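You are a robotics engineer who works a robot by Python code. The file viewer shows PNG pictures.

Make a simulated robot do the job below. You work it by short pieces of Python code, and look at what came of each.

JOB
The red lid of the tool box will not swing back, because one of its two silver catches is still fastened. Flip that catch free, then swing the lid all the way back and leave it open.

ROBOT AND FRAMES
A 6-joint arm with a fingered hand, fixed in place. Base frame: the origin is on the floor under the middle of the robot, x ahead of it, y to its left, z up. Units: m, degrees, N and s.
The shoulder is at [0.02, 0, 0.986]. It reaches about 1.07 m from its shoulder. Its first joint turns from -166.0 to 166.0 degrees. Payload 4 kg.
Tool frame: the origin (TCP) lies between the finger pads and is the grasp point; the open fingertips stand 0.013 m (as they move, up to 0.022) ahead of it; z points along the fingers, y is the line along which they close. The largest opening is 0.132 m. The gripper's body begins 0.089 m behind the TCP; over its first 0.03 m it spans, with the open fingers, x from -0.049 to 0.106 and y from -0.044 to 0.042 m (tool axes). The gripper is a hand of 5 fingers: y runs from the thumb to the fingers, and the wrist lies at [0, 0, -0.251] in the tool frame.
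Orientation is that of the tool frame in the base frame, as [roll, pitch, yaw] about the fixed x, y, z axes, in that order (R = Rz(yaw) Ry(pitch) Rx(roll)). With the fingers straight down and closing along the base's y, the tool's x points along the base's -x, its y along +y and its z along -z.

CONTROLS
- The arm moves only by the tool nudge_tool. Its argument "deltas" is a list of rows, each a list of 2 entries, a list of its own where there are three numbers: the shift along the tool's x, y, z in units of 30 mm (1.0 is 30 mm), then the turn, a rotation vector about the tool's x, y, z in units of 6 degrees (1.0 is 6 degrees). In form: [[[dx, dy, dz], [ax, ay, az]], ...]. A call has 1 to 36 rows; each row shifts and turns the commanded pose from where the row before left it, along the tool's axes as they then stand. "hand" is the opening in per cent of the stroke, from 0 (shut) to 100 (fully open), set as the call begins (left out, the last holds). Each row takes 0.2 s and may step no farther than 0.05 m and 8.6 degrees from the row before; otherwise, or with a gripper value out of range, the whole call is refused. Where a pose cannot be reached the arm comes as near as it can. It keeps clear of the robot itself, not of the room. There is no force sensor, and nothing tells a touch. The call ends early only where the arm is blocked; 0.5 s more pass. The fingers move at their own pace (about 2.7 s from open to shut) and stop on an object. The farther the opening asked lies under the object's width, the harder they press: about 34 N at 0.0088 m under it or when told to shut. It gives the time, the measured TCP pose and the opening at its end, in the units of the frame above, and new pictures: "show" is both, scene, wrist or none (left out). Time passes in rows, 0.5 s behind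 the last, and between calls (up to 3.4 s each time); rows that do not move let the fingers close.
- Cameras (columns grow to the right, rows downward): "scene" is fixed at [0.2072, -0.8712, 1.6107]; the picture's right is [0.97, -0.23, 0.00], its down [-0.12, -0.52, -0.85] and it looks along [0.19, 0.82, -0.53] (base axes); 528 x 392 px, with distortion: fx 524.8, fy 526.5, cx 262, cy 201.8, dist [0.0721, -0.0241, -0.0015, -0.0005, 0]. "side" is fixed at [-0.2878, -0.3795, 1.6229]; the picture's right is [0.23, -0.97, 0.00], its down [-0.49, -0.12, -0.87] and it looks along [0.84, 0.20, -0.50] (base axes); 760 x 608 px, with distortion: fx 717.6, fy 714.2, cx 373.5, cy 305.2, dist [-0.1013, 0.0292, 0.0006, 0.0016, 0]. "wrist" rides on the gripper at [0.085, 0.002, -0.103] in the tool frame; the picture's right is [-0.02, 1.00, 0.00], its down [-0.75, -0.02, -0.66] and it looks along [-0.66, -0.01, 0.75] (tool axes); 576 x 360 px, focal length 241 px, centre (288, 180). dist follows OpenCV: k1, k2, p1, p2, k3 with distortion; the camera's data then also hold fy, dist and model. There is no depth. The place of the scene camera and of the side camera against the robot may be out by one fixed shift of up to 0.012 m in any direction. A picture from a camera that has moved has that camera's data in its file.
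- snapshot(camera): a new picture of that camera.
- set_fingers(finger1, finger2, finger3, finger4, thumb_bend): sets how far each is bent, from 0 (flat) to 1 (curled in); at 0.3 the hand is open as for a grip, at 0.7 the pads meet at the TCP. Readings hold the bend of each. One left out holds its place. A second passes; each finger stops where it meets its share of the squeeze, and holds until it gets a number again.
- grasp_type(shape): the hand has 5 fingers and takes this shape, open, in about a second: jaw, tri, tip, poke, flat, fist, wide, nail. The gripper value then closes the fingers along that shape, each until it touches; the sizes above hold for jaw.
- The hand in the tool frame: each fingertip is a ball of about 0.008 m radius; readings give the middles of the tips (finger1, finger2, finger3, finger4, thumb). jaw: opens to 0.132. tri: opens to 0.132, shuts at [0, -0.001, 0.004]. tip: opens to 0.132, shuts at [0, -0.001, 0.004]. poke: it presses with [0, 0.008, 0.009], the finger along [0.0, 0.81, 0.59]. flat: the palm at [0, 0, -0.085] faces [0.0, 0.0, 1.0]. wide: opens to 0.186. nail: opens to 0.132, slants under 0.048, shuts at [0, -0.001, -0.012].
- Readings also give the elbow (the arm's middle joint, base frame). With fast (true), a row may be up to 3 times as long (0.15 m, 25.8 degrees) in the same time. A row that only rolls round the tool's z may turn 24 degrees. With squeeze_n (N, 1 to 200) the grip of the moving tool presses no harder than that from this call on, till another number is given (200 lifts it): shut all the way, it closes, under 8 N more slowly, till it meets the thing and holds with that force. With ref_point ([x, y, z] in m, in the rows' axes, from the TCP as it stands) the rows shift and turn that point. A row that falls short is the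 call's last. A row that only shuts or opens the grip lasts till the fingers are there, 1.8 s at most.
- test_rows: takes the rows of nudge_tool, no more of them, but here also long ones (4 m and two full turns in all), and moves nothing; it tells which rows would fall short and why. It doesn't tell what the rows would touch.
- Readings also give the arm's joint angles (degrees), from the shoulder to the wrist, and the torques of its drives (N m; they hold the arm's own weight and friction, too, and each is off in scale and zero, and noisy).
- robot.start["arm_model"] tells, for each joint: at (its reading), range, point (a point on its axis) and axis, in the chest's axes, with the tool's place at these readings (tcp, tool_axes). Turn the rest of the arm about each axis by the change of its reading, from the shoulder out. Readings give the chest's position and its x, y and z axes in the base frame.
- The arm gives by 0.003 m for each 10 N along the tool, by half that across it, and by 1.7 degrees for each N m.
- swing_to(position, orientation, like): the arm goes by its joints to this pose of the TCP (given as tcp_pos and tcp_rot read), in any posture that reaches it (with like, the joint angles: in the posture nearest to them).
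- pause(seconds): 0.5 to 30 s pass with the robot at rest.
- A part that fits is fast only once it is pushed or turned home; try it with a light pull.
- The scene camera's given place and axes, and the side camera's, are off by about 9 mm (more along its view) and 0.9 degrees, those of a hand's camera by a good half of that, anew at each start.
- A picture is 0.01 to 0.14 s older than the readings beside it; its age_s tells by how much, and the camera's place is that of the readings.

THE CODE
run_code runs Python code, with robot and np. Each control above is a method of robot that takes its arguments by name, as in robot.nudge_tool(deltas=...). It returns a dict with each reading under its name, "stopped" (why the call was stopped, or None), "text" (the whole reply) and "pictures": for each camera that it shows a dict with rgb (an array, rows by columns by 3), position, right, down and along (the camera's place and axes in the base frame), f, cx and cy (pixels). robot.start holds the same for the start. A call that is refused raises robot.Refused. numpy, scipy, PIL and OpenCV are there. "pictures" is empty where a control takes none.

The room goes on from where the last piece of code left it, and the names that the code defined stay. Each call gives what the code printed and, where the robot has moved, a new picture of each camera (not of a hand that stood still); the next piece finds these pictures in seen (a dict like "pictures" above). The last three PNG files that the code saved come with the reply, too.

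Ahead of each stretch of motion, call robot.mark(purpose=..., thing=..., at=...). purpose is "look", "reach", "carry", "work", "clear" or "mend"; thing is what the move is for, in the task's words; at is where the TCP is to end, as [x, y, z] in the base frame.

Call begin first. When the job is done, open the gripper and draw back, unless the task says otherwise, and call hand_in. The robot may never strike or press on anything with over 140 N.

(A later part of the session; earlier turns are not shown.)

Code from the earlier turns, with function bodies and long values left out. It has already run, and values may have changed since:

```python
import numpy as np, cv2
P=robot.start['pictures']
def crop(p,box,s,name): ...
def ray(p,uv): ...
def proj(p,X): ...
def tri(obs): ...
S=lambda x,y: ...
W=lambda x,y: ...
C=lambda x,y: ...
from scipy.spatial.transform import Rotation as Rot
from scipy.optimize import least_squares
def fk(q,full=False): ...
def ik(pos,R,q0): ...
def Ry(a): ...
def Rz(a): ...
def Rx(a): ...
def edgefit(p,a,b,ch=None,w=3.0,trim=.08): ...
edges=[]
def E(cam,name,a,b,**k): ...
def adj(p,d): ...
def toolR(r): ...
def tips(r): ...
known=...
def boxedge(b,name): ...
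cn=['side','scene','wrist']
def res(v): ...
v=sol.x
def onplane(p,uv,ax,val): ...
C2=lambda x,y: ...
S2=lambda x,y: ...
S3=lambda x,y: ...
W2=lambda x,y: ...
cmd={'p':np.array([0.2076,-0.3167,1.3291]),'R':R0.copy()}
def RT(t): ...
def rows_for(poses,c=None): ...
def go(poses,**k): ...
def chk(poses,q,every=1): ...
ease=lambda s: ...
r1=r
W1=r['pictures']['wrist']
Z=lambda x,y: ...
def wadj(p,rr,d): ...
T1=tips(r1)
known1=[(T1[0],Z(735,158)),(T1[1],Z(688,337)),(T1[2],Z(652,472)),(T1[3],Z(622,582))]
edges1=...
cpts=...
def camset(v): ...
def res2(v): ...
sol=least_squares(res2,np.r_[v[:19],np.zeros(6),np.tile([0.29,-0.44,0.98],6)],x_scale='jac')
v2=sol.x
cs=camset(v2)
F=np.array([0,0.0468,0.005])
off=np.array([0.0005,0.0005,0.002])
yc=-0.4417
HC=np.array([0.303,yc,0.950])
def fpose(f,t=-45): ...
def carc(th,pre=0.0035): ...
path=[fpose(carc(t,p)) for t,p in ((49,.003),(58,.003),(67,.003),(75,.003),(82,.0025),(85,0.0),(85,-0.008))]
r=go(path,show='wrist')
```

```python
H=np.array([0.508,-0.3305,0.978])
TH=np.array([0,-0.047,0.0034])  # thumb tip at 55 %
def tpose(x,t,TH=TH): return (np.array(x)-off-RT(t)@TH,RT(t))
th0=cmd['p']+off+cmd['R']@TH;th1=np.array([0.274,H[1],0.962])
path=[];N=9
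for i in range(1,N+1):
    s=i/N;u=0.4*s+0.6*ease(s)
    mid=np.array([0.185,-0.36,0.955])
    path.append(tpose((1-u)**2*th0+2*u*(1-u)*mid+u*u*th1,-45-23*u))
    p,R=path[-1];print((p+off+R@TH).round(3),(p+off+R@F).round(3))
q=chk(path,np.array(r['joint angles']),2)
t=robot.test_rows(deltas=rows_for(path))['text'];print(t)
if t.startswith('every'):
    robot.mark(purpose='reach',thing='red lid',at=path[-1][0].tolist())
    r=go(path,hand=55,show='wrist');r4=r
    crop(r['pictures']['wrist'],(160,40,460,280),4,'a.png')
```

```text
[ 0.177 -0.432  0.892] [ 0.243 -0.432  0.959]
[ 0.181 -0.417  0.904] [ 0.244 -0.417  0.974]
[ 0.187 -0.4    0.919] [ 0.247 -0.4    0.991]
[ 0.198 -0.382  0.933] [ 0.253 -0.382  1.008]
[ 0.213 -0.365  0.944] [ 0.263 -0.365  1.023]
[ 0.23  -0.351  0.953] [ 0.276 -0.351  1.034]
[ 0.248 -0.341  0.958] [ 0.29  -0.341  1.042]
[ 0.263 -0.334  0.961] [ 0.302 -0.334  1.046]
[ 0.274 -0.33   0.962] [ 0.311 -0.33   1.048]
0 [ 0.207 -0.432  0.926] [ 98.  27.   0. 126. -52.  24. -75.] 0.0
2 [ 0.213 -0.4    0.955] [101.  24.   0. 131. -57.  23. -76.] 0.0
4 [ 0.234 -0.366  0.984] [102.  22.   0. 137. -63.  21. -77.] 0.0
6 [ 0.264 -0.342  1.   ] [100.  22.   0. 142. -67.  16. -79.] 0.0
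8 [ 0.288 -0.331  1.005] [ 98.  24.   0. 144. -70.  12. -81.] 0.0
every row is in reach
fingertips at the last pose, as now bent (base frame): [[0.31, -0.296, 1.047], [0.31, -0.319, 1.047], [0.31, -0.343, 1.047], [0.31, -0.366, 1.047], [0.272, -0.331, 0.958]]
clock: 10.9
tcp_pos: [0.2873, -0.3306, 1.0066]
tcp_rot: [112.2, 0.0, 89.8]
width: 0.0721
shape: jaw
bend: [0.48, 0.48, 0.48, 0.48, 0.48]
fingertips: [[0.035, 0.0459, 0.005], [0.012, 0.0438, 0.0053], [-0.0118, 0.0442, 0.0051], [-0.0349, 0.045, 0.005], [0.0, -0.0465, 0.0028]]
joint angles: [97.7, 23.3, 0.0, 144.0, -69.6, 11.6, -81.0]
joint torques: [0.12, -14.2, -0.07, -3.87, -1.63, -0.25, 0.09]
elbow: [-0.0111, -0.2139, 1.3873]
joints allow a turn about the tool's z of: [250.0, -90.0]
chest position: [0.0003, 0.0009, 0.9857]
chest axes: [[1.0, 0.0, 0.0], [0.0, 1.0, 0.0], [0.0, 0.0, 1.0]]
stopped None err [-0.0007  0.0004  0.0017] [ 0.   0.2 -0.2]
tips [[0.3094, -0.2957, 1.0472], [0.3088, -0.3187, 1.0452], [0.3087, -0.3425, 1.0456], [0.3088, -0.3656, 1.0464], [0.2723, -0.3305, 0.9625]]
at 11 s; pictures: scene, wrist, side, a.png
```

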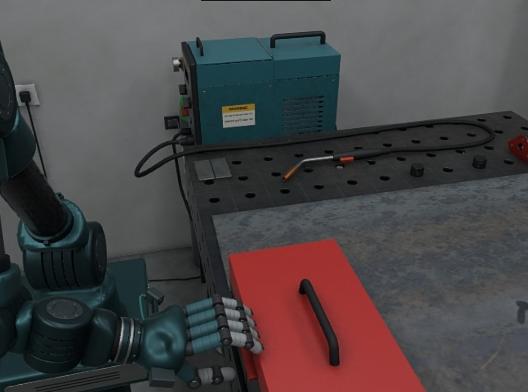

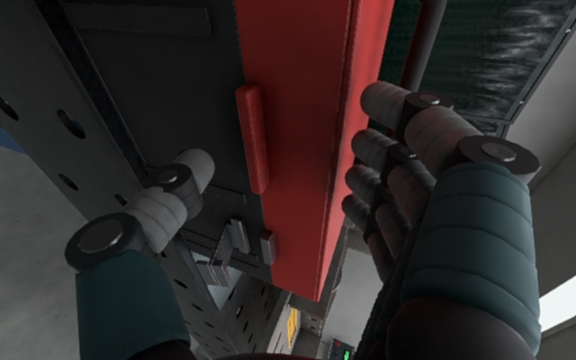

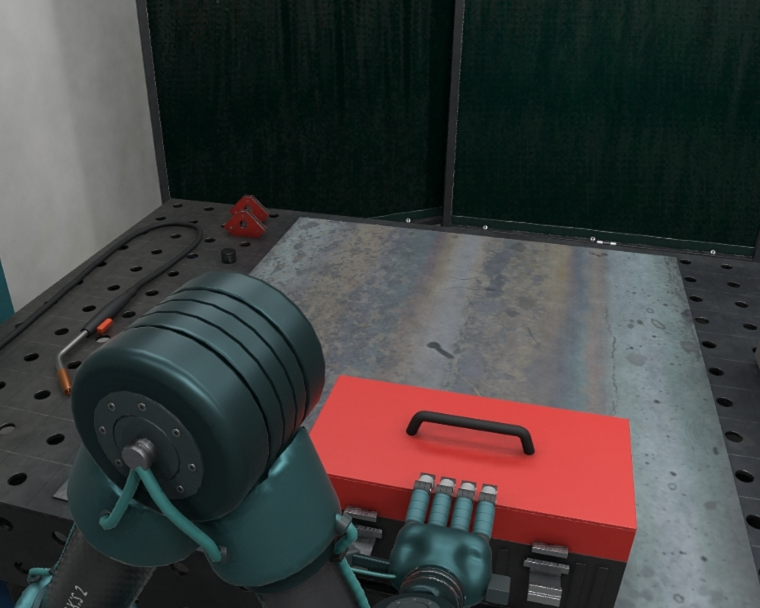

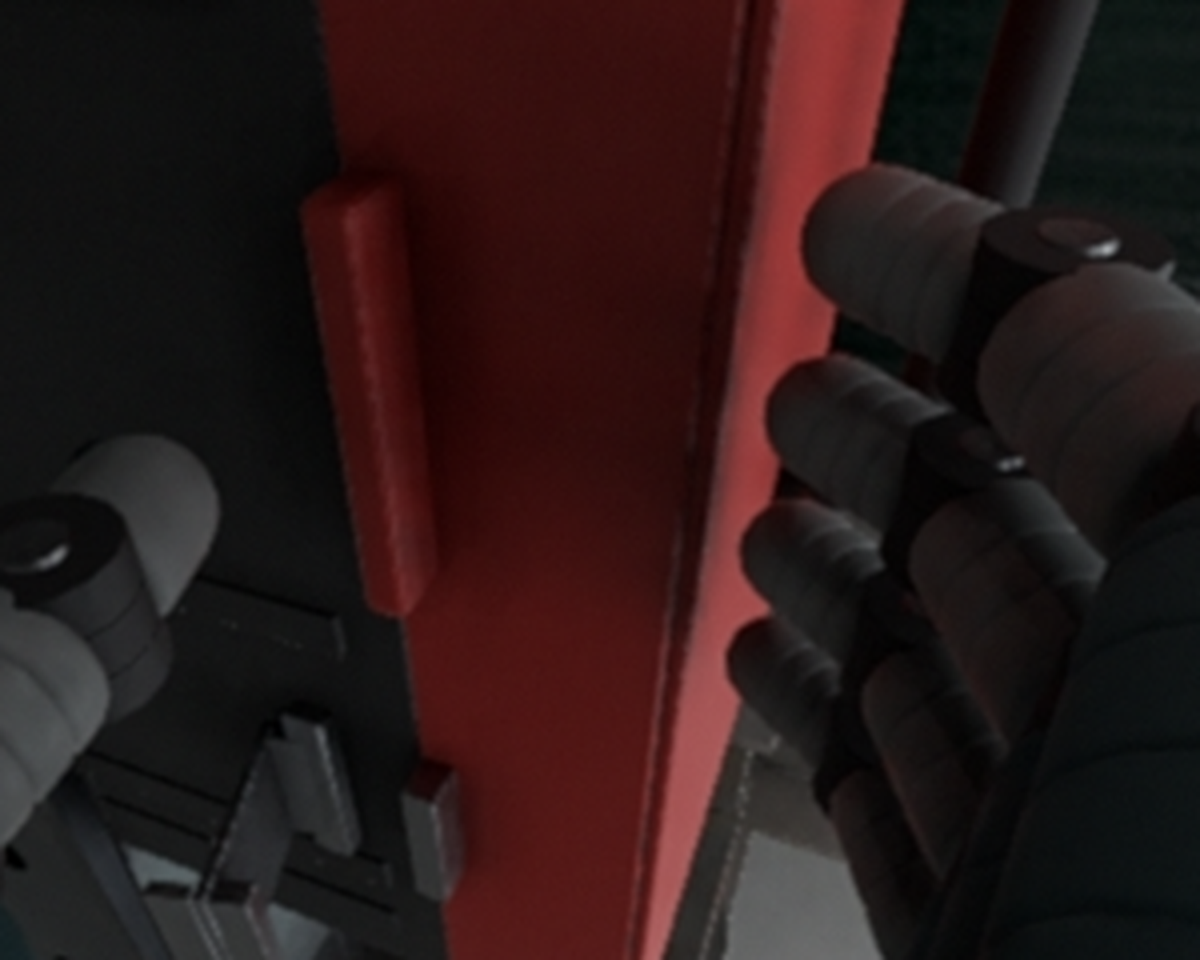

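```python
W4=wadj(r4['pictures']['wrist'],r4,v2[19:25])
Z4=lambda x,y:(160+x/4-.5,40+y/4-.5)
T4=tips(r4)
print('tips',proj(W4,T4).round(1),[Z4(875,238),Z4(825,415),Z4(793,550),Z4(770,660),Z4(148,505)])
for k,o in {'tabBotL':[(cs['side'],S(573,692)),(W4,Z4(301,210))],'tabBotR':[(cs['side'],S(809,732)),(W4,Z4(370,610))],
 'tabTopL':[(cs['side'],S(574,670)),(W4,Z4(348,210)),(cs['wrist'],W(748,238)),(cs['scene'],C(249,615))],
 'tabTopR':[(cs['side'],S(812,710)),(W4,Z4(404,617)),(cs['wrist'],W(558,240)),(cs['scene'],C(297,793))],
 'keepTL':[(W4,Z4(435,800)),(cs['w1'],Z(540,143))]}.items():
    X,e=tri(o);print(k,X.round(4),e)
for uv in [(320,10),(340,150),(408,650),(445,940)]: print('seam',onplane(W4,Z4(*uv),0,0.309).round(4))
for uv in [(778,10),(722,430),(650,940)]: print('top',onplane(W4,Z4(*uv),0,0.309).round(4))
print(proj(W4,np.array([[0.309,-0.33,0.978],[0.309,-0.33,1.0326],[0.309,-0.529,1.0326]])))
print(fk(r4['joint angles'])[0])
```

```text
tips [[380.6 101.5]
 [365.6 144.6]
 [358.3 179.7]
 [353.1 206.9]
 [195.1 167.9]] [(378.25, 99.0), (365.75, 143.25), (357.75, 177.0), (352.0, 204.5), (196.5, 165.75)]
tabBotL [ 0.2949 -0.2952  0.98  ] [array([-0.1, -0.3]), array([-0.5,  0.3])]
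tabBotR [ 0.2965 -0.3646  0.98  ] [array([0. , 0.2]), array([ 0.3, -0.2])]
tabTopL [ 0.2949 -0.2948  0.9866] [array([-0.4,  1.2]), array([-0.4,  1.3]), array([-0.1,  1. ]), array([-0.3, -0.4])]
tabTopR [ 0.2957 -0.3644  0.9868] [array([-0.5,  2.2]), array([0.1, 1.3]), array([0.1, 1.7]), array([-0.4, -0.4])]
keepTL [ 0.3004 -0.4229  0.9852] [array([-0.3,  0.1]), array([ 0.5, -0. ])]
seam [ 0.309  -0.2764  0.9778]
seam [ 0.309  -0.2926  0.9779]
seam [ 0.309  -0.3878  0.9783]
seam [ 0.309  -0.505   0.9779]
top [ 0.309  -0.273   1.0317]
top [ 0.309  -0.3233  1.0324]
top [ 0.309  -0.4642  1.0335]
[[252.77278744 138.54590188]
 [338.80991305 157.11688352]
 [316.72982553 302.63959738]]
[ 0.28764452 -0.3312218   1.00654066]
at 11 s; pictures: none, as the robot has not moved
```

```python
off=np.array([-0.0003,0,0.0017])
TH=np.array([0,-0.0428,0.003])
def lpose(th,a,b,t): return tpose(H+Ry(th)@np.array([a,0,b]),t,TH)
ins=[tpose([0.283,H[1],0.966],-68,TH),tpose([0.292,H[1],0.9665],-68,TH),tpose([0.2975,H[1],0.967],-68,TH),tpose([0.299,H[1],0.9685],-68,TH)]
lift=[lpose(0.7,-0.209,-0.008,-67.5),lpose(2.5,-0.209,-0.008,-66),lpose(5,-0.2085,-0.008,-64),lpose(8,-0.207,-0.008,-61.5),lpose(11,-0.205,-0.008,-59)]
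robot.mark(purpose='work',thing='red lid',at=lift[-1][0].tolist())
r=go(ins+lift,hand=49,show='wrist');r5=r
crop(r['pictures']['wrist'],(160,40,460,280),4,'a.png')
```

```text
clock: 13.2
tcp_pos: [0.3238, -0.3305, 1.0449]
tcp_rot: [121.0, -0.1, 89.9]
width: 0.0653
shape: jaw
bend: [0.51, 0.5, 0.5, 0.5, 0.5]
fingertips: [[0.0351, 0.0405, 0.0041], [0.0114, 0.0412, 0.0044], [-0.0119, 0.041, 0.0045], [-0.0354, 0.0411, 0.0049], [-0.0003, -0.0425, 0.0035]]
joint angles: [87.5, 12.3, 0.0, 136.2, -61.7, 13.8, -61.2]
joint torques: [-0.57, -12.66, 0.0, -8.23, -2.06, -0.85, -0.03]
elbow: [0.0276, -0.1367, 1.4213]
joints allow a turn about the tool's z of: [230.0, -110.0]
chest position: [0.0003, 0.0009, 0.9857]
chest axes: [[1.0, 0.0, 0.0], [0.0, 1.0, 0.0], [0.0, 0.0, 1.0]]
stopped None err [-0.0012  0.     -0.0009] [ 0.1 -0.  -0.1]
tips [[0.3482, -0.2955, 1.0776], [0.3488, -0.3192, 1.078], [0.3488, -0.3425, 1.0777], [0.3491, -0.366, 1.0775], [0.3049, -0.3307, 1.0067]]
at 13 s; pictures: scene, wrist, side, a.png
```

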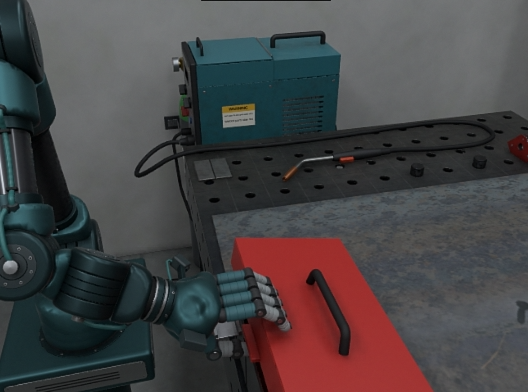

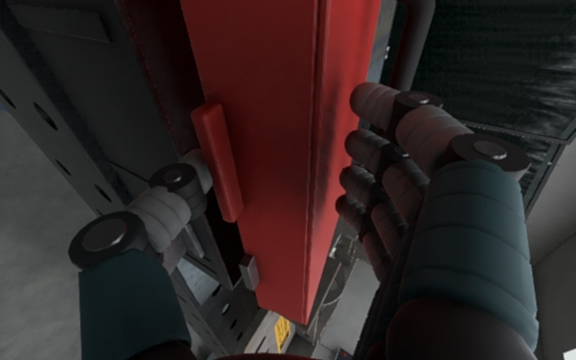

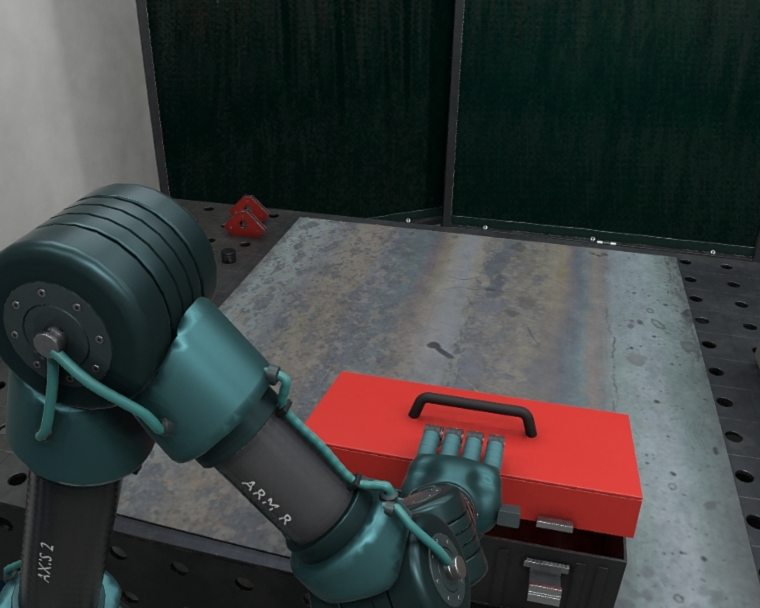

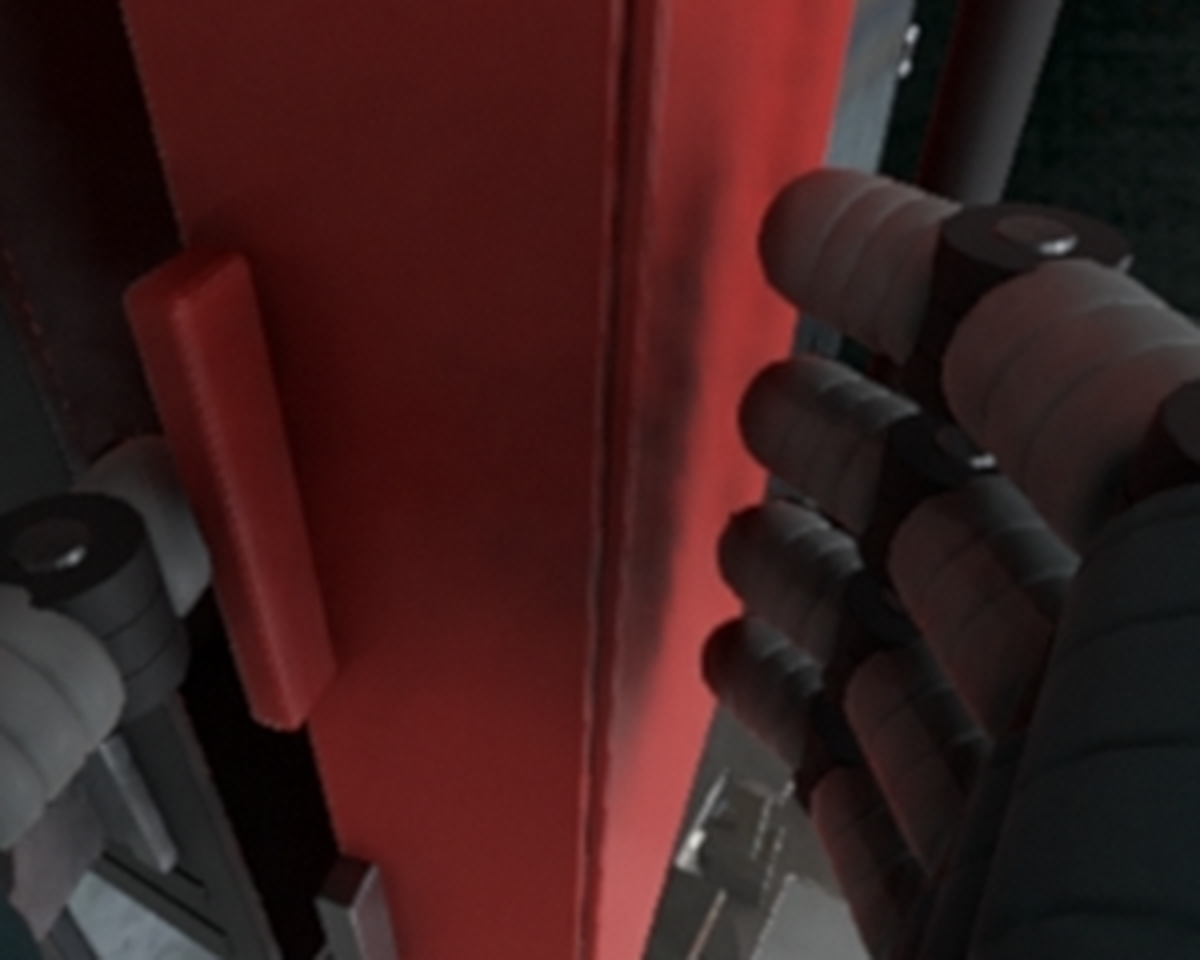

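```python
TH=np.array([0,-0.041,0.003])
def tilt(th): return min(0,-59+(th-11)*59/65)
path=[lpose(th,a,-0.008,tilt(th)) for th,a in [(14.5,-.2045),(19,-.204),(25,-.203),(31,-.2025),(37,-.202),(43,-.202),(49,-.202),(55,-.202),(60,-.202),(64,-.202),(66,-.202)]]
chk(path,np.array(r['joint angles']),2)
t=robot.test_rows(deltas=rows_for(path))['text'];print(t)
if t.startswith('every'):
    robot.mark(purpose='work',thing='red lid',at=path[-1][0].tolist())
    r=go(path,hand=46,show='both');r6=r
    crop(r['pictures']['wrist'],(160,40,460,280),4,'a.png')
```

```text
0 [ 0.329 -0.33   1.055] [ 85.  10.   0. 134. -59.  16. -56.] 0.0
2 [ 0.347 -0.33   1.087] [ 77.   5.   0. 125. -51.  25. -43.] 0.0
4 [ 0.374 -0.33   1.118] [ 66.   4.   0. 113. -43.  39. -32.] 0.0
6 [ 0.406 -0.33   1.143] [ 56.   7.   0. 100. -35.  53. -24.] 0.0
8 [ 0.439 -0.33   1.16 ] [ 48.  12.   0.  87. -30.  68. -19.] 0.0
10 [ 0.459 -0.33   1.167] [ 44.  16.   0.  80. -27.  76. -17.] 0.0
every row is in reach
fingertips at the last pose, as now bent (base frame): [[0.499, -0.296, 1.169], [0.5, -0.319, 1.169], [0.5, -0.343, 1.169], [0.5, -0.366, 1.169], [0.417, -0.331, 1.158]]
clock: 16.0
tcp_pos: [0.4586, -0.3301, 1.1663]
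tcp_rot: [171.2, -0.1, 90.0]
width: 0.0593
shape: jaw
bend: [0.52, 0.52, 0.52, 0.52, 0.53]
fingertips: [[0.0344, 0.0379, 0.0048], [0.0124, 0.0389, 0.0046], [-0.0123, 0.0381, 0.005], [-0.035, 0.0393, 0.005], [-0.0001, -0.0385, 0.0023]]
joint angles: [43.8, 16.4, 0.0, 79.3, -27.4, 76.5, -16.8]
joint torques: [0.18, -17.54, 0.08, -13.47, 0.05, -0.3, -0.06]
elbow: [0.1425, -0.1145, 1.409]
joints allow a turn about the tool's z of: [190.0, -150.0]
chest position: [0.0003, 0.0009, 0.9857]
chest axes: [[1.0, 0.0, 0.0], [0.0, 1.0, 0.0], [0.0, 0.0, 1.0]]
stopped None err [-0.0002  0.0004 -0.0007] [0.1  0.28 0.  ]
tips [[0.4968, -0.2957, 1.1674], [0.4977, -0.3177, 1.1677], [0.497, -0.3424, 1.1672], [0.4982, -0.3651, 1.1673], [0.4209, -0.3302, 1.1581]]
at 16 s; pictures: scene, wrist, side, a.png
```

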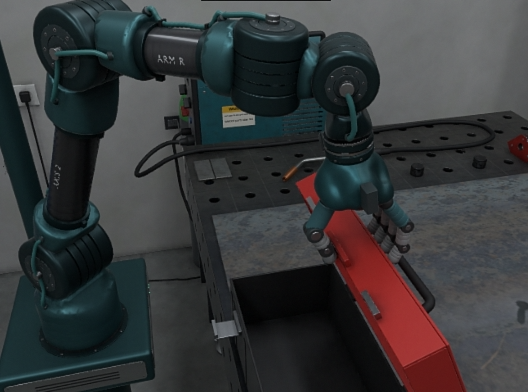

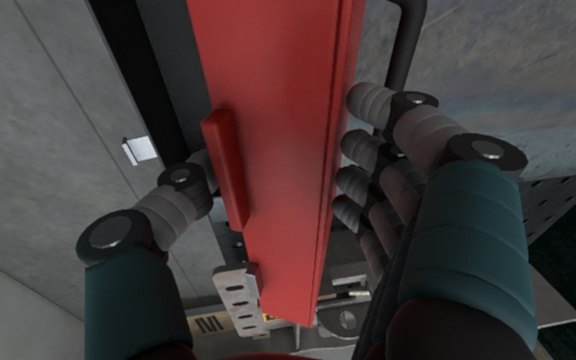

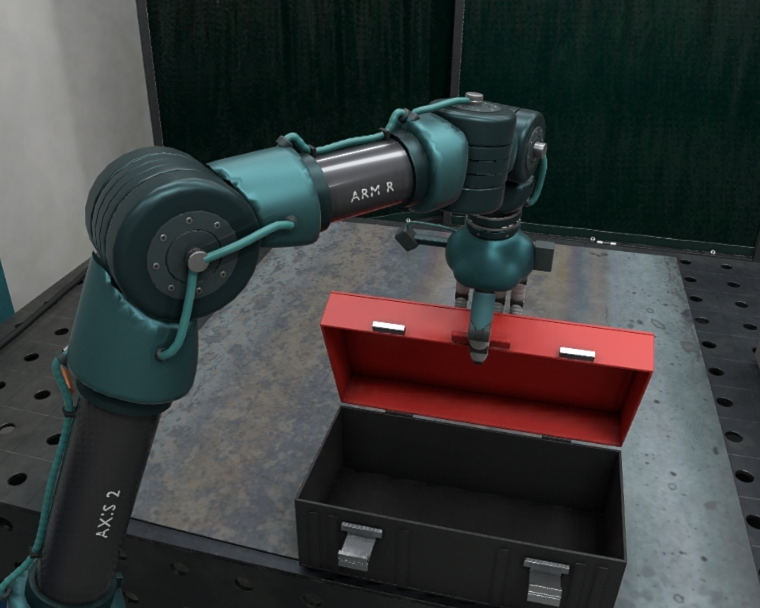

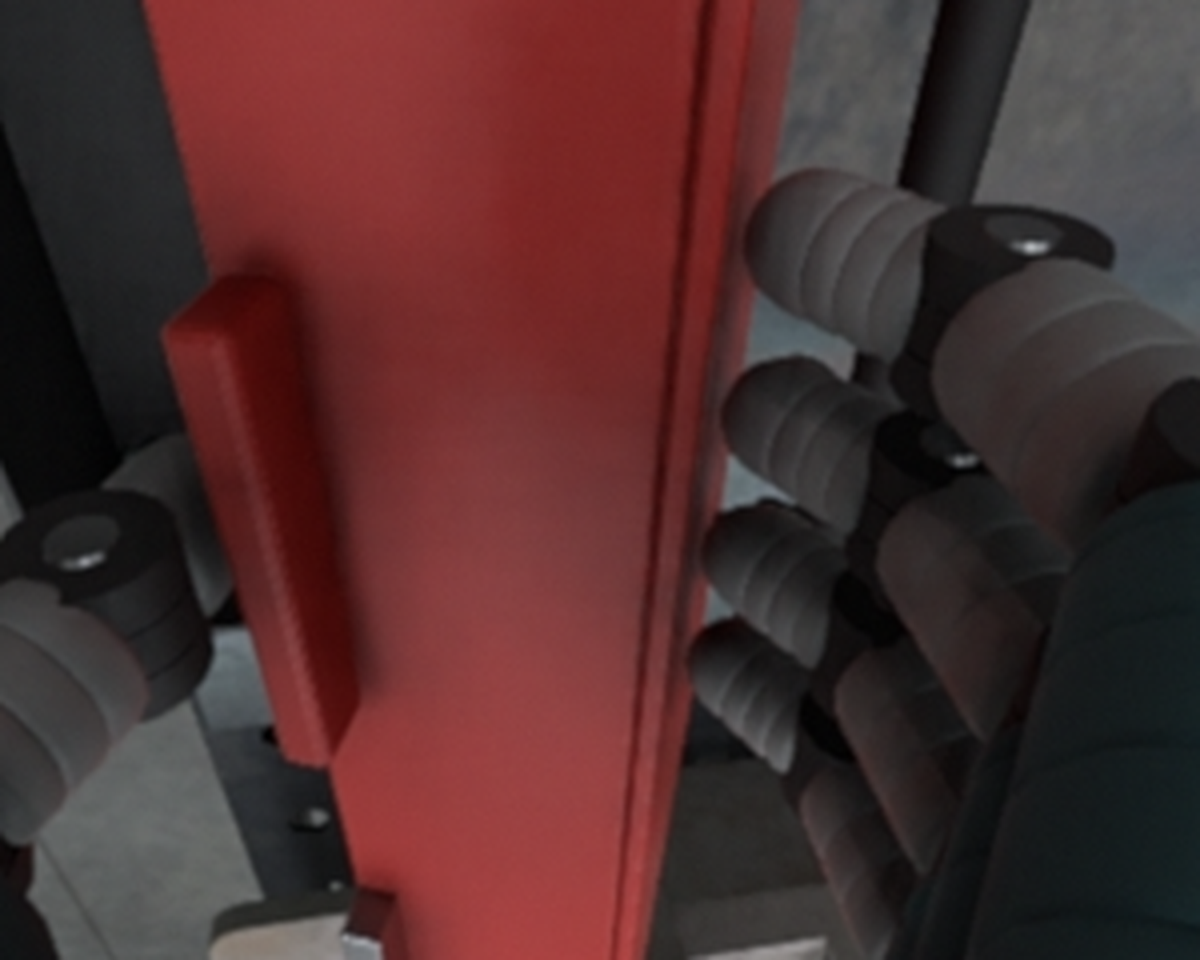

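```python
def fixed(rr_pics):
    out={}
    for i,c in enumerate(cn[:2]): out[c]=adj(rr_pics[c],v2[7+6*i:13+6*i])
    return out
X6=fixed(seen);X6['wrist']=wadj(r6['pictures']['wrist'],r6,v2[19:25])
def lidpt(th,h,a,s,b):
    # a,b in lid frame from the nominal hinge; h = true hinge offset (x,z)
    hh=np.array([h[0],0,h[1]]);loc=hh+Ry(th)@(np.array([a,s,b])-hh)
    return np.array([0.5081,-0.3285,0.9784])+Rz(v2[3])@loc
def lidline(th,h,name):
    D,Wd,Hl=v2[4:7]
    e={'topF':((-D,-1,Hl),(-D,1,Hl)),'rimF':((-D,-1,0),(-D,1,0)),'vR':((-D,-Wd/2,0),(-D,-Wd/2,Hl)),'vL':((-D,Wd/2,0),(-D,Wd/2,Hl)),
       'topR':((-D,-Wd/2,Hl),(0,-Wd/2,Hl)),'rimR':((-D,-Wd/2,0),(0,-Wd/2,0)),'rimL':((-D,Wd/2,0),(0,Wd/2,0))}[name]
    a=lidpt(th,h,*e[0]);b=lidpt(th,h,*e[1]);return a,(b-a)/np.linalg.norm(b-a)
ed=[('side','topF',(331,292),(450,308),{}),('side','topF',(530,318),(655,335),{}),('side','rimF',(321,323),(440,341),dict(ch=[1,0,0],w=2)),('side','rimF',(520,352),(653,372),dict(ch=[1,0,0],w=2)),
    ('wrist','rimF',Z4(145,5),Z4(208,270),{}),('wrist','rimF',Z4(333,775),Z4(355,890),{}),('wrist','vR',(262,313),(310,326),{})]
ed=[(c,n,edgefit(X6[c],a,b,**k)) for c,n,a,b,k in ed]
def res3(x):
    rr=[]
    for c,n,pp in ed:
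        a,d=lidline(x[0],x[1:],n);nn=np.cross(a-X6[c]['position'],d);nn/=np.linalg.norm(nn)
        rr+=[nn@ray(X6[c],uv)[1]*X6[c]['f'] for uv in pp[::3]]
    return np.r_[rr,x[1:]/0.004]
s=least_squares(res3,[65,0,0],x_scale='jac');print(s.x.round(4),s.fun.round(1))
for X in tips(r6): print((Ry(-s.x[0])@(X-H)).round(4))
crop(seen['side'],(290,270,680,608),3,'a.png')
```

```text
[65.6304  0.0043 -0.0027] [-0.3 -0.2 -0.4 -0.3 -0.5 -0.3 -0.3 -0.4 -0.5 -0.4 -0.3 -0.4  0.6  0.3 -0.4 -0.4 -0.8 -0.  -0.6 -0.6  0.8  0.8  0.8  0.8  0.7 -0.3 -0.4 -0.4 -0.5 -0.5  1.7
  1.8  1.4  1.5  1.5  1.1 -0.7]
[-0.1772  0.0348  0.0679]
[-0.1771  0.0128  0.0689]
[-0.1768 -0.0119  0.068 ]
[-0.1765 -0.0346  0.0692]
[-0.2     0.0003 -0.005 ]
at 16 s; pictures: a.png
```

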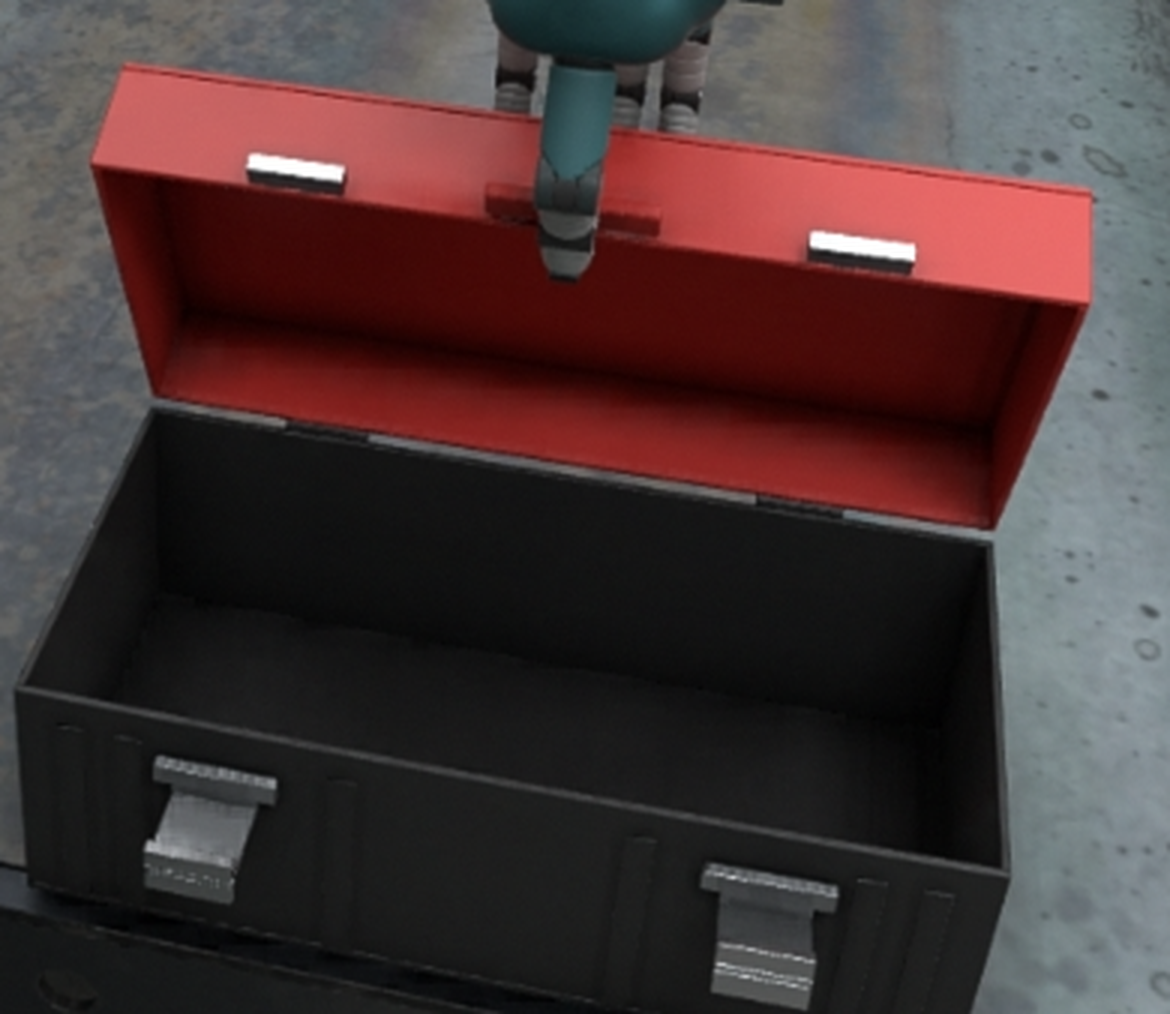

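```python
H2=np.array([0.5125,-0.3305,0.977]);F=np.array([0,0.0387,0.0048]);off=np.array([-0.0002,0,0.0])
def lf(th,a,b,t,F=None):
    F=globals()['F'] if F is None else F
    return (H2+Ry(th)@np.array([a,0,b])-off-RT(t)@F,RT(t))
path=[lf(th,a,0.0645,t) for th,a,t in [(68,-.181,-6.3),(71.5,-.183,-3.6),(75.5,-.185,-1.3),(80,-.186,0),(85,-.186,0),(89.5,-.186,0),(93.5,-.186,0),(96,-.186,0),(97,-.186,0)]]
chk(path,np.array(r['joint angles']),1)
t=robot.test_rows(deltas=rows_for(path))['text'];print(t)
if t.startswith('every'):
    robot.mark(purpose='work',thing='red lid',at=path[-1][0].tolist())
    r=go(path,show='both');r7=r
    crop(r['pictures']['wrist'],(160,40,460,340),3,'a.png')
```

```text
0 [ 0.466 -0.33   1.17 ] [ 42.  18.   0.  76. -25.  80. -17.] 0.0
1 [ 0.477 -0.33   1.173] [ 41.  21.   0.  71. -26.  85. -14.] 0.0
2 [ 0.49  -0.33   1.176] [ 39.  23.   0.  67. -24.  89. -15.] 0.0012
3 [ 0.505 -0.33   1.176] [ 34.  25.   0.  64.   0.  91. -34.] 0.0
4 [ 0.522 -0.33   1.173] [ 33.  27.   0.  60.   0.  92. -33.] 0.0
5 [ 0.537 -0.33   1.168] [ 33.  29.   0.  58.   0.  93. -33.] 0.0
6 [ 0.55  -0.33   1.164] [ 32.  31.   0.  56.   0.  93. -32.] 0.0
7 [ 0.558 -0.33   1.16 ] [ 32.  32.   0.  54.   0.  94. -32.] 0.0
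8 [ 0.561 -0.33   1.159] [ 31.  33.   0.  54.   0.  94. -31.] 0.0
would fall short: row 3 (row 3: the arm can't take that pose from this posture; short by 0.005 m and 1.0 degrees; another posture of the arm reaches the last pose)
fingertips at the last pose, as now bent (base frame): [[0.599, -0.296, 1.154], [0.6, -0.319, 1.154], [0.599, -0.343, 1.154], [0.6, -0.366, 1.154], [0.522, -0.331, 1.156]]
at 16 s; pictures: scene, wrist, side
```

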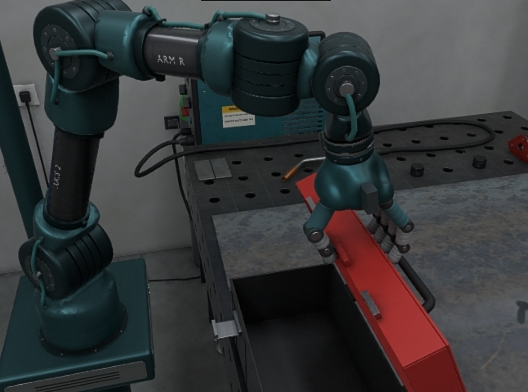

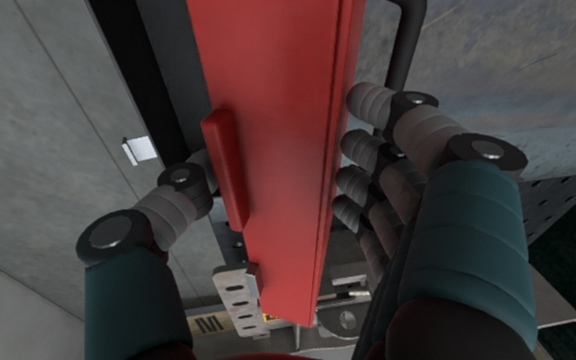

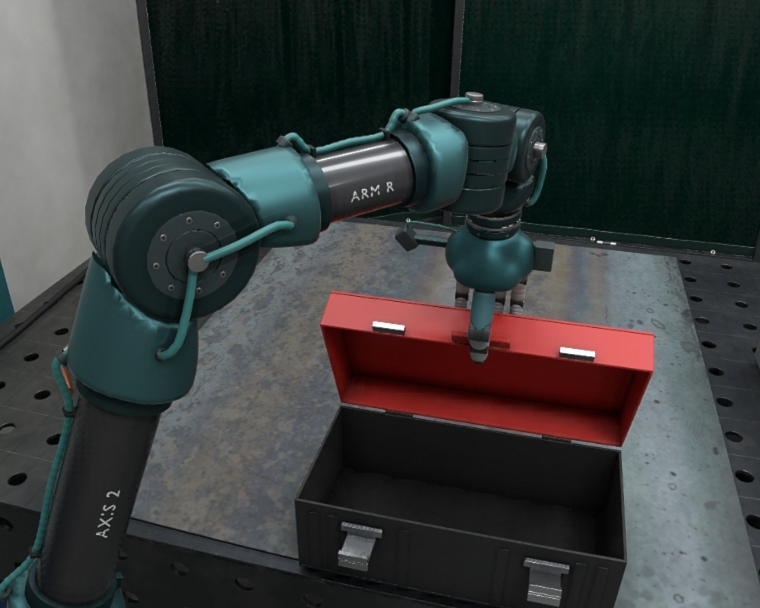

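```python
def solve5(f,t,j5,q):
    id5=[0,1,3,5,6]
    def g(x):
        qq=np.zeros(7);qq[id5]=x;qq[4]=j5;p,R=fk(qq);e=Rot.from_matrix(R@RT(t).T).as_rotvec()
        return np.r_[p+R@F+off-f,0.2*e[1:]]
    s=least_squares(g,np.array(q)[id5]);qq=np.zeros(7);qq[id5]=s.x;qq[4]=j5
    p,R=fk(qq);return qq,p,Rot.from_matrix(R).as_matrix()
q=np.array(r['joint angles']);path=[]
for th,a,t,j5 in [(68,-.181,-6.5,-23),(71.5,-.183,-4.2,-17),(75.5,-.185,-2.2,-10.5),(80,-.186,-0.6,-5),(85,-.186,0,-1.5),(89.5,-.186,0,0),(93.5,-.186,0,0),(96,-.186,0,0),(97,-.186,0,0)]:
    q,p,R=solve5(H2+Ry(th)@np.array([a,0,0.0645]),t,j5,q);path.append((p,R))
    print(th,q.round(1),np.degrees(Rot.from_matrix(R@RT(t).T).as_rotvec()).round(2))
t=robot.test_rows(deltas=rows_for(path))['text'];print(t)
if t.startswith('every'):
    robot.mark(purpose='work',thing='red lid',at=path[-1][0].tolist())
    r=go(path,show='both');r7=r
    crop(r['pictures']['wrist'],(160,40,460,340),3,'a.png')
```

```text
68 [ 41.8  17.8   0.   76.7 -23.   79.6 -19. ] [-0.36 -0.   -0.  ]
71.5 [ 39.3  19.7   0.   73.1 -17.   83.1 -22.3] [-0.84  0.   -0.  ]
75.5 [ 36.9  22.    0.   69.  -10.5  86.7 -26.4] [-0.89 -0.   -0.  ]
80 [ 35.   24.8   0.   64.4  -5.   90.1 -30. ] [-0.43 -0.   -0.  ]
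85 [ 33.5  27.4   0.   60.5  -1.5  92.  -32. ] [-0.06  0.   -0.  ]
89.5 [ 32.6  29.4   0.   57.8   0.   92.8 -32.6] [-0.  0. -0.]
93.5 [ 32.   31.2   0.   55.5   0.   93.3 -32. ] [-0.  0. -0.]
96 [ 31.6  32.3   0.   54.1   0.   93.6 -31.6] [-0.  0.  0.]
97 [ 31.4  32.7   0.   53.6   0.   93.7 -31.4] [-0.  0.  0.]
every row is in reach
fingertips at the last pose, as now bent (base frame): [[0.599, -0.296, 1.154], [0.6, -0.319, 1.154], [0.599, -0.343, 1.154], [0.6, -0.366, 1.154], [0.522, -0.331, 1.156]]
clock: 18.3
tcp_pos: [0.5611, -0.3297, 1.1586]
tcp_rot: [-180.0, 0.3, 90.0]
width: 0.0615
shape: jaw
bend: [0.51, 0.51, 0.51, 0.51, 0.52]
fingertips: [[0.0351, 0.0395, 0.0061], [0.0124, 0.0389, 0.0046], [-0.0126, 0.0392, 0.0073], [-0.035, 0.0393, 0.005], [0.0001, -0.0409, 0.0037]]
joint angles: [31.9, 32.6, 0.0, 53.7, -4.2, 93.6, -27.7]
joint torques: [0.88, -23.7, -0.14, -12.37, 0.14, 0.26, -0.06]
elbow: [0.2578, -0.1488, 1.3479]
joints allow a turn about the tool's z of: [210.0, -150.0]
chest position: [0.0003, 0.0009, 0.9857]
chest axes: [[1.0, 0.0, 0.0], [0.0, 1.0, 0.0], [0.0, 0.0, 1.0]]
stopped None err [0.0004 0.0008 0.    ] [-0.3 -0.  -0. ]
tips [[0.6006, -0.2946, 1.1523], [0.6, -0.3173, 1.1539], [0.6003, -0.3423, 1.1514], [0.6004, -0.3647, 1.1538], [0.5202, -0.3296, 1.1549]]
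at 18 s; pictures: scene, wrist, side, a.png
```

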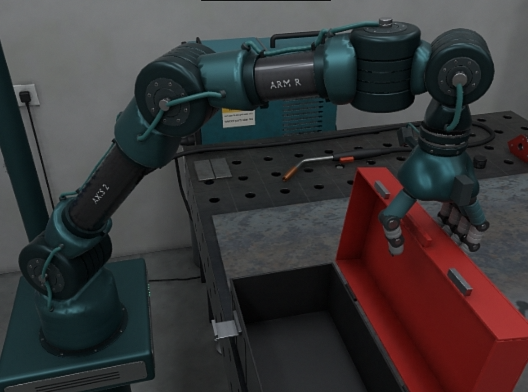

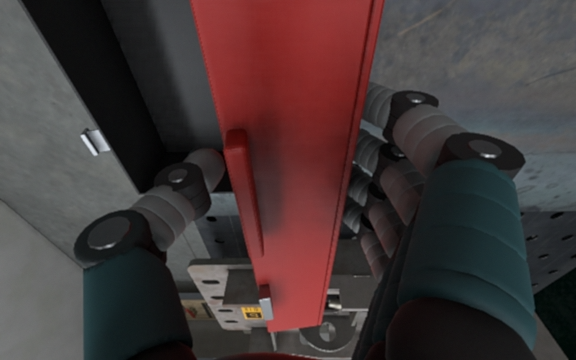

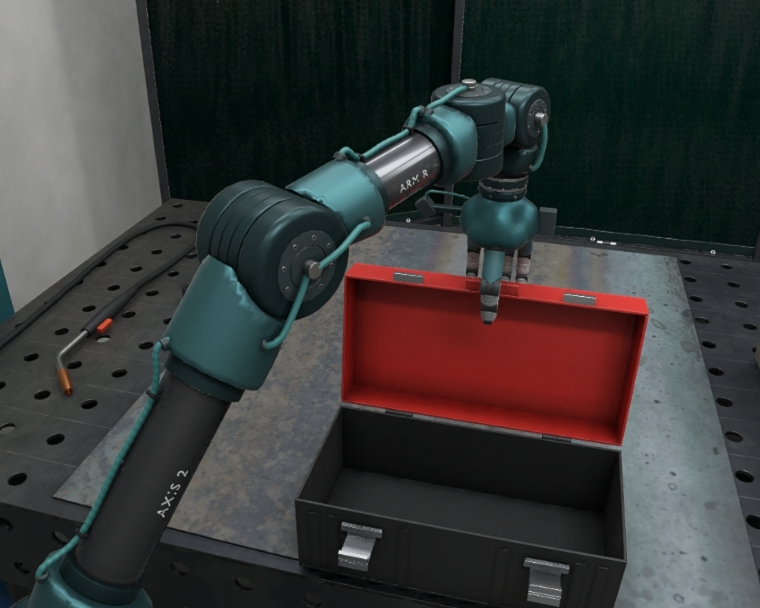

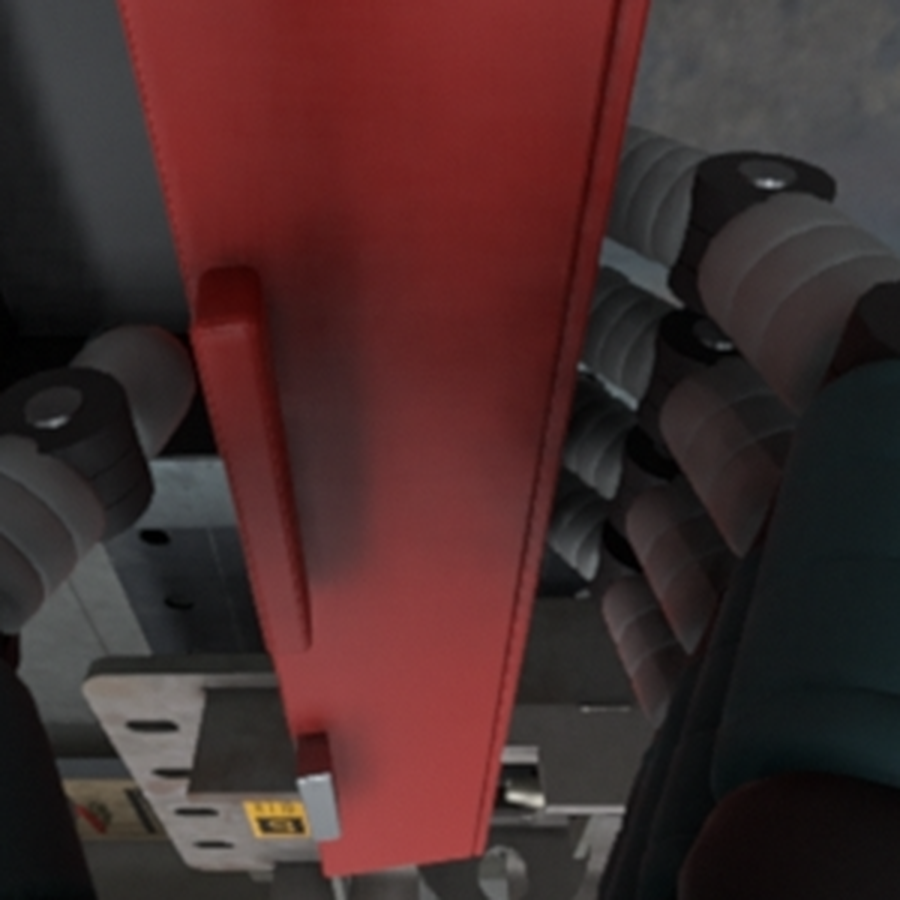

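```python
p0=cmd['p'].copy();p1=np.array([0.586,-0.3305,1.132])
path=[(p0+(p1-p0)*np.array([s,s,1-(1-s)**1.3]),RT(0)) for s in np.linspace(0,1,10)[1:]]
t=robot.test_rows(deltas=rows_for(path))['text'];print(t)
if t.startswith('every'):
    robot.mark(purpose='work',thing='red lid',at=path[-1][0].tolist())
    r=go(path,hand=100,show='both');r8=r
    crop(r['pictures']['wrist'],(160,40,460,340),3,'a.png')
```

```text
every row is in reach
fingertips at the last pose, as now bent (base frame): [[0.625, -0.296, 1.126], [0.625, -0.319, 1.127], [0.625, -0.343, 1.126], [0.625, -0.366, 1.127], [0.545, -0.331, 1.129]]
clock: 20.6
tcp_pos: [0.5853, -0.3301, 1.1331]
tcp_rot: [-180.0, 0.3, 89.9]
width: 0.1313
shape: jaw
bend: [0.3, 0.29, 0.3, 0.3, 0.24]
fingertips: [[0.0349, 0.0739, 0.0047], [0.0113, 0.0737, 0.0058], [-0.0127, 0.0739, 0.0056], [-0.0349, 0.0732, 0.0046], [-0.0003, -0.0757, 0.0029]]
joint angles: [31.2, 35.8, 0.0, 52.1, -7.5, 92.0, -23.6]
joint torques: [-0.04, -25.18, -0.02, -13.31, 0.09, -0.15, -0.07]
elbow: [0.2742, -0.1538, 1.3314]
joints allow a turn about the tool's z of: [210.0, -150.0]
chest position: [0.0003, 0.0009, 0.9857]
chest axes: [[1.0, 0.0, 0.0], [0.0, 1.0, 0.0], [0.0, 0.0, 1.0]]
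stopped None err [-0.0007  0.0004  0.0011] [-0.3  0.  -0.1]
tips [[0.6593, -0.2954, 1.1282], [0.659, -0.319, 1.1272], [0.6592, -0.343, 1.1276], [0.6584, -0.3652, 1.1287], [0.5096, -0.3303, 1.1302]]
at 21 s; pictures: scene, wrist, side, a.png
```

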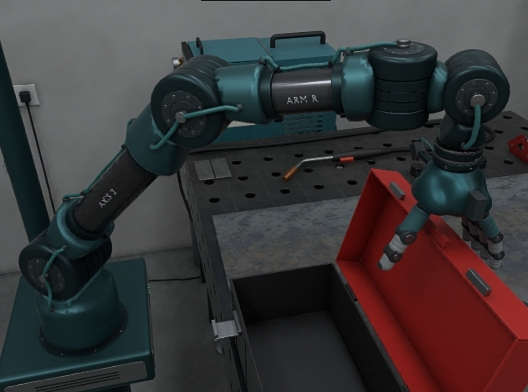

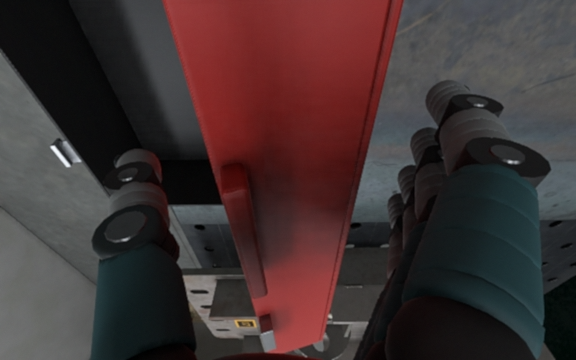

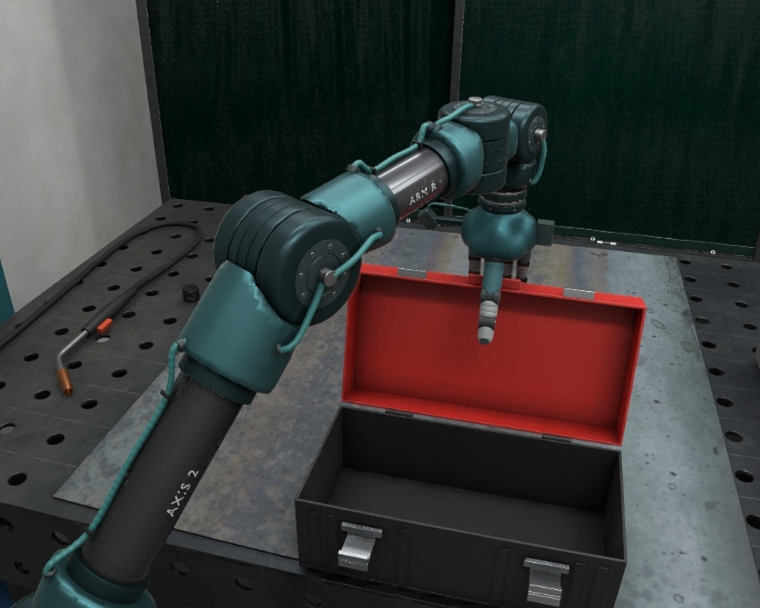

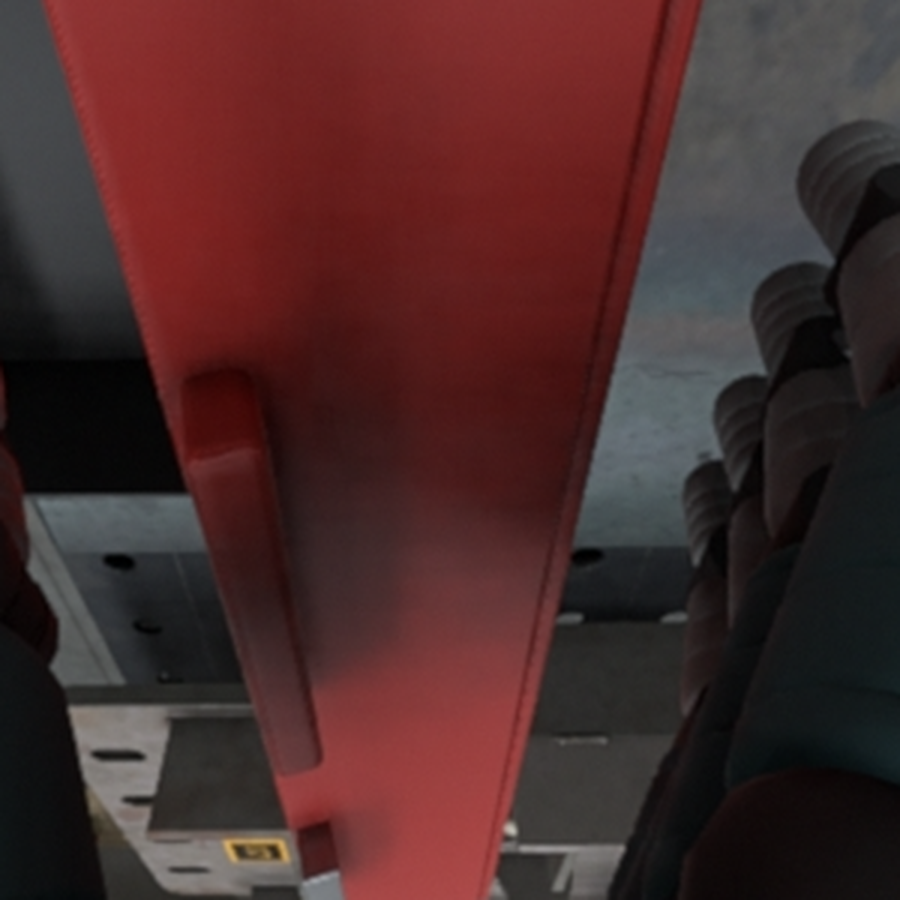

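```python
p0=cmd['p'].copy();mid=np.array([0.586,-0.3305,1.24]);p1=np.array([0.53,-0.3305,1.275])
path=[]
for s in np.linspace(0,1,8)[1:]:
    u=0.4*s+0.6*ease(s);path.append(((1-u)**2*p0+2*u*(1-u)*mid+u*u*p1,RT(0)))
print([p.round(3) for p,_ in path]);chk(path,np.array(r['joint angles']),1)
t=robot.test_rows(deltas=rows_for(path))['text'];print(t)
before=dict(seen)
if t.startswith('every'):
    robot.mark(purpose='clear',thing='red lid',at=path[-1][0].tolist())
    r=go(path,show='both');r9=r
```

```text
[array([ 0.586, -0.33 ,  1.15 ]), array([ 0.583, -0.33 ,  1.177]), array([ 0.577, -0.33 ,  1.207]), array([ 0.566, -0.33 ,  1.235]), array([ 0.553, -0.33 ,  1.255]), array([ 0.539, -0.33 ,  1.268]), array([ 0.53 , -0.33 ,  1.275])]
0 [ 0.586 -0.33   1.15 ] [ 30.  37.   0.  48.   0.  95. -30.] 0.0
1 [ 0.583 -0.33   1.177] [ 30.  38.   0.  41.   0. 101. -30.] 0.0
2 [ 0.577 -0.33   1.207] [ 31.  39.   0.  33.   0. 108. -31.] 0.0
3 [ 0.566 -0.33   1.235] [ 31.  41.   0.  24.   0. 114. -31.] 0.0
4 [ 0.553 -0.33   1.255] [ 32.  39.   0.  25.   0. 115. -32.] 0.0033
5 [ 0.539 -0.33   1.268] [ 32.  37.   0.  27.   0. 115. -32.] 0.0044
6 [ 0.53  -0.33   1.275] [ 33.  36.   0.  28.   0. 115. -33.] 0.0043
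would fall short: row 5 (row 5: joint 5 at its end (1 is at the shoulder); short by 0.01 m and 0.0 degrees; no clear posture reaches the last pose from here; it does with the tool turned by [0.0, -30.0, 0.0] degrees about the base axes)
fingertips at the last pose, as now bent (base frame): [[0.604, -0.296, 1.27], [0.604, -0.319, 1.269], [0.604, -0.343, 1.27], [0.604, -0.366, 1.27], [0.454, -0.331, 1.272]]
at 21 s; pictures: scene, wrist, side
```

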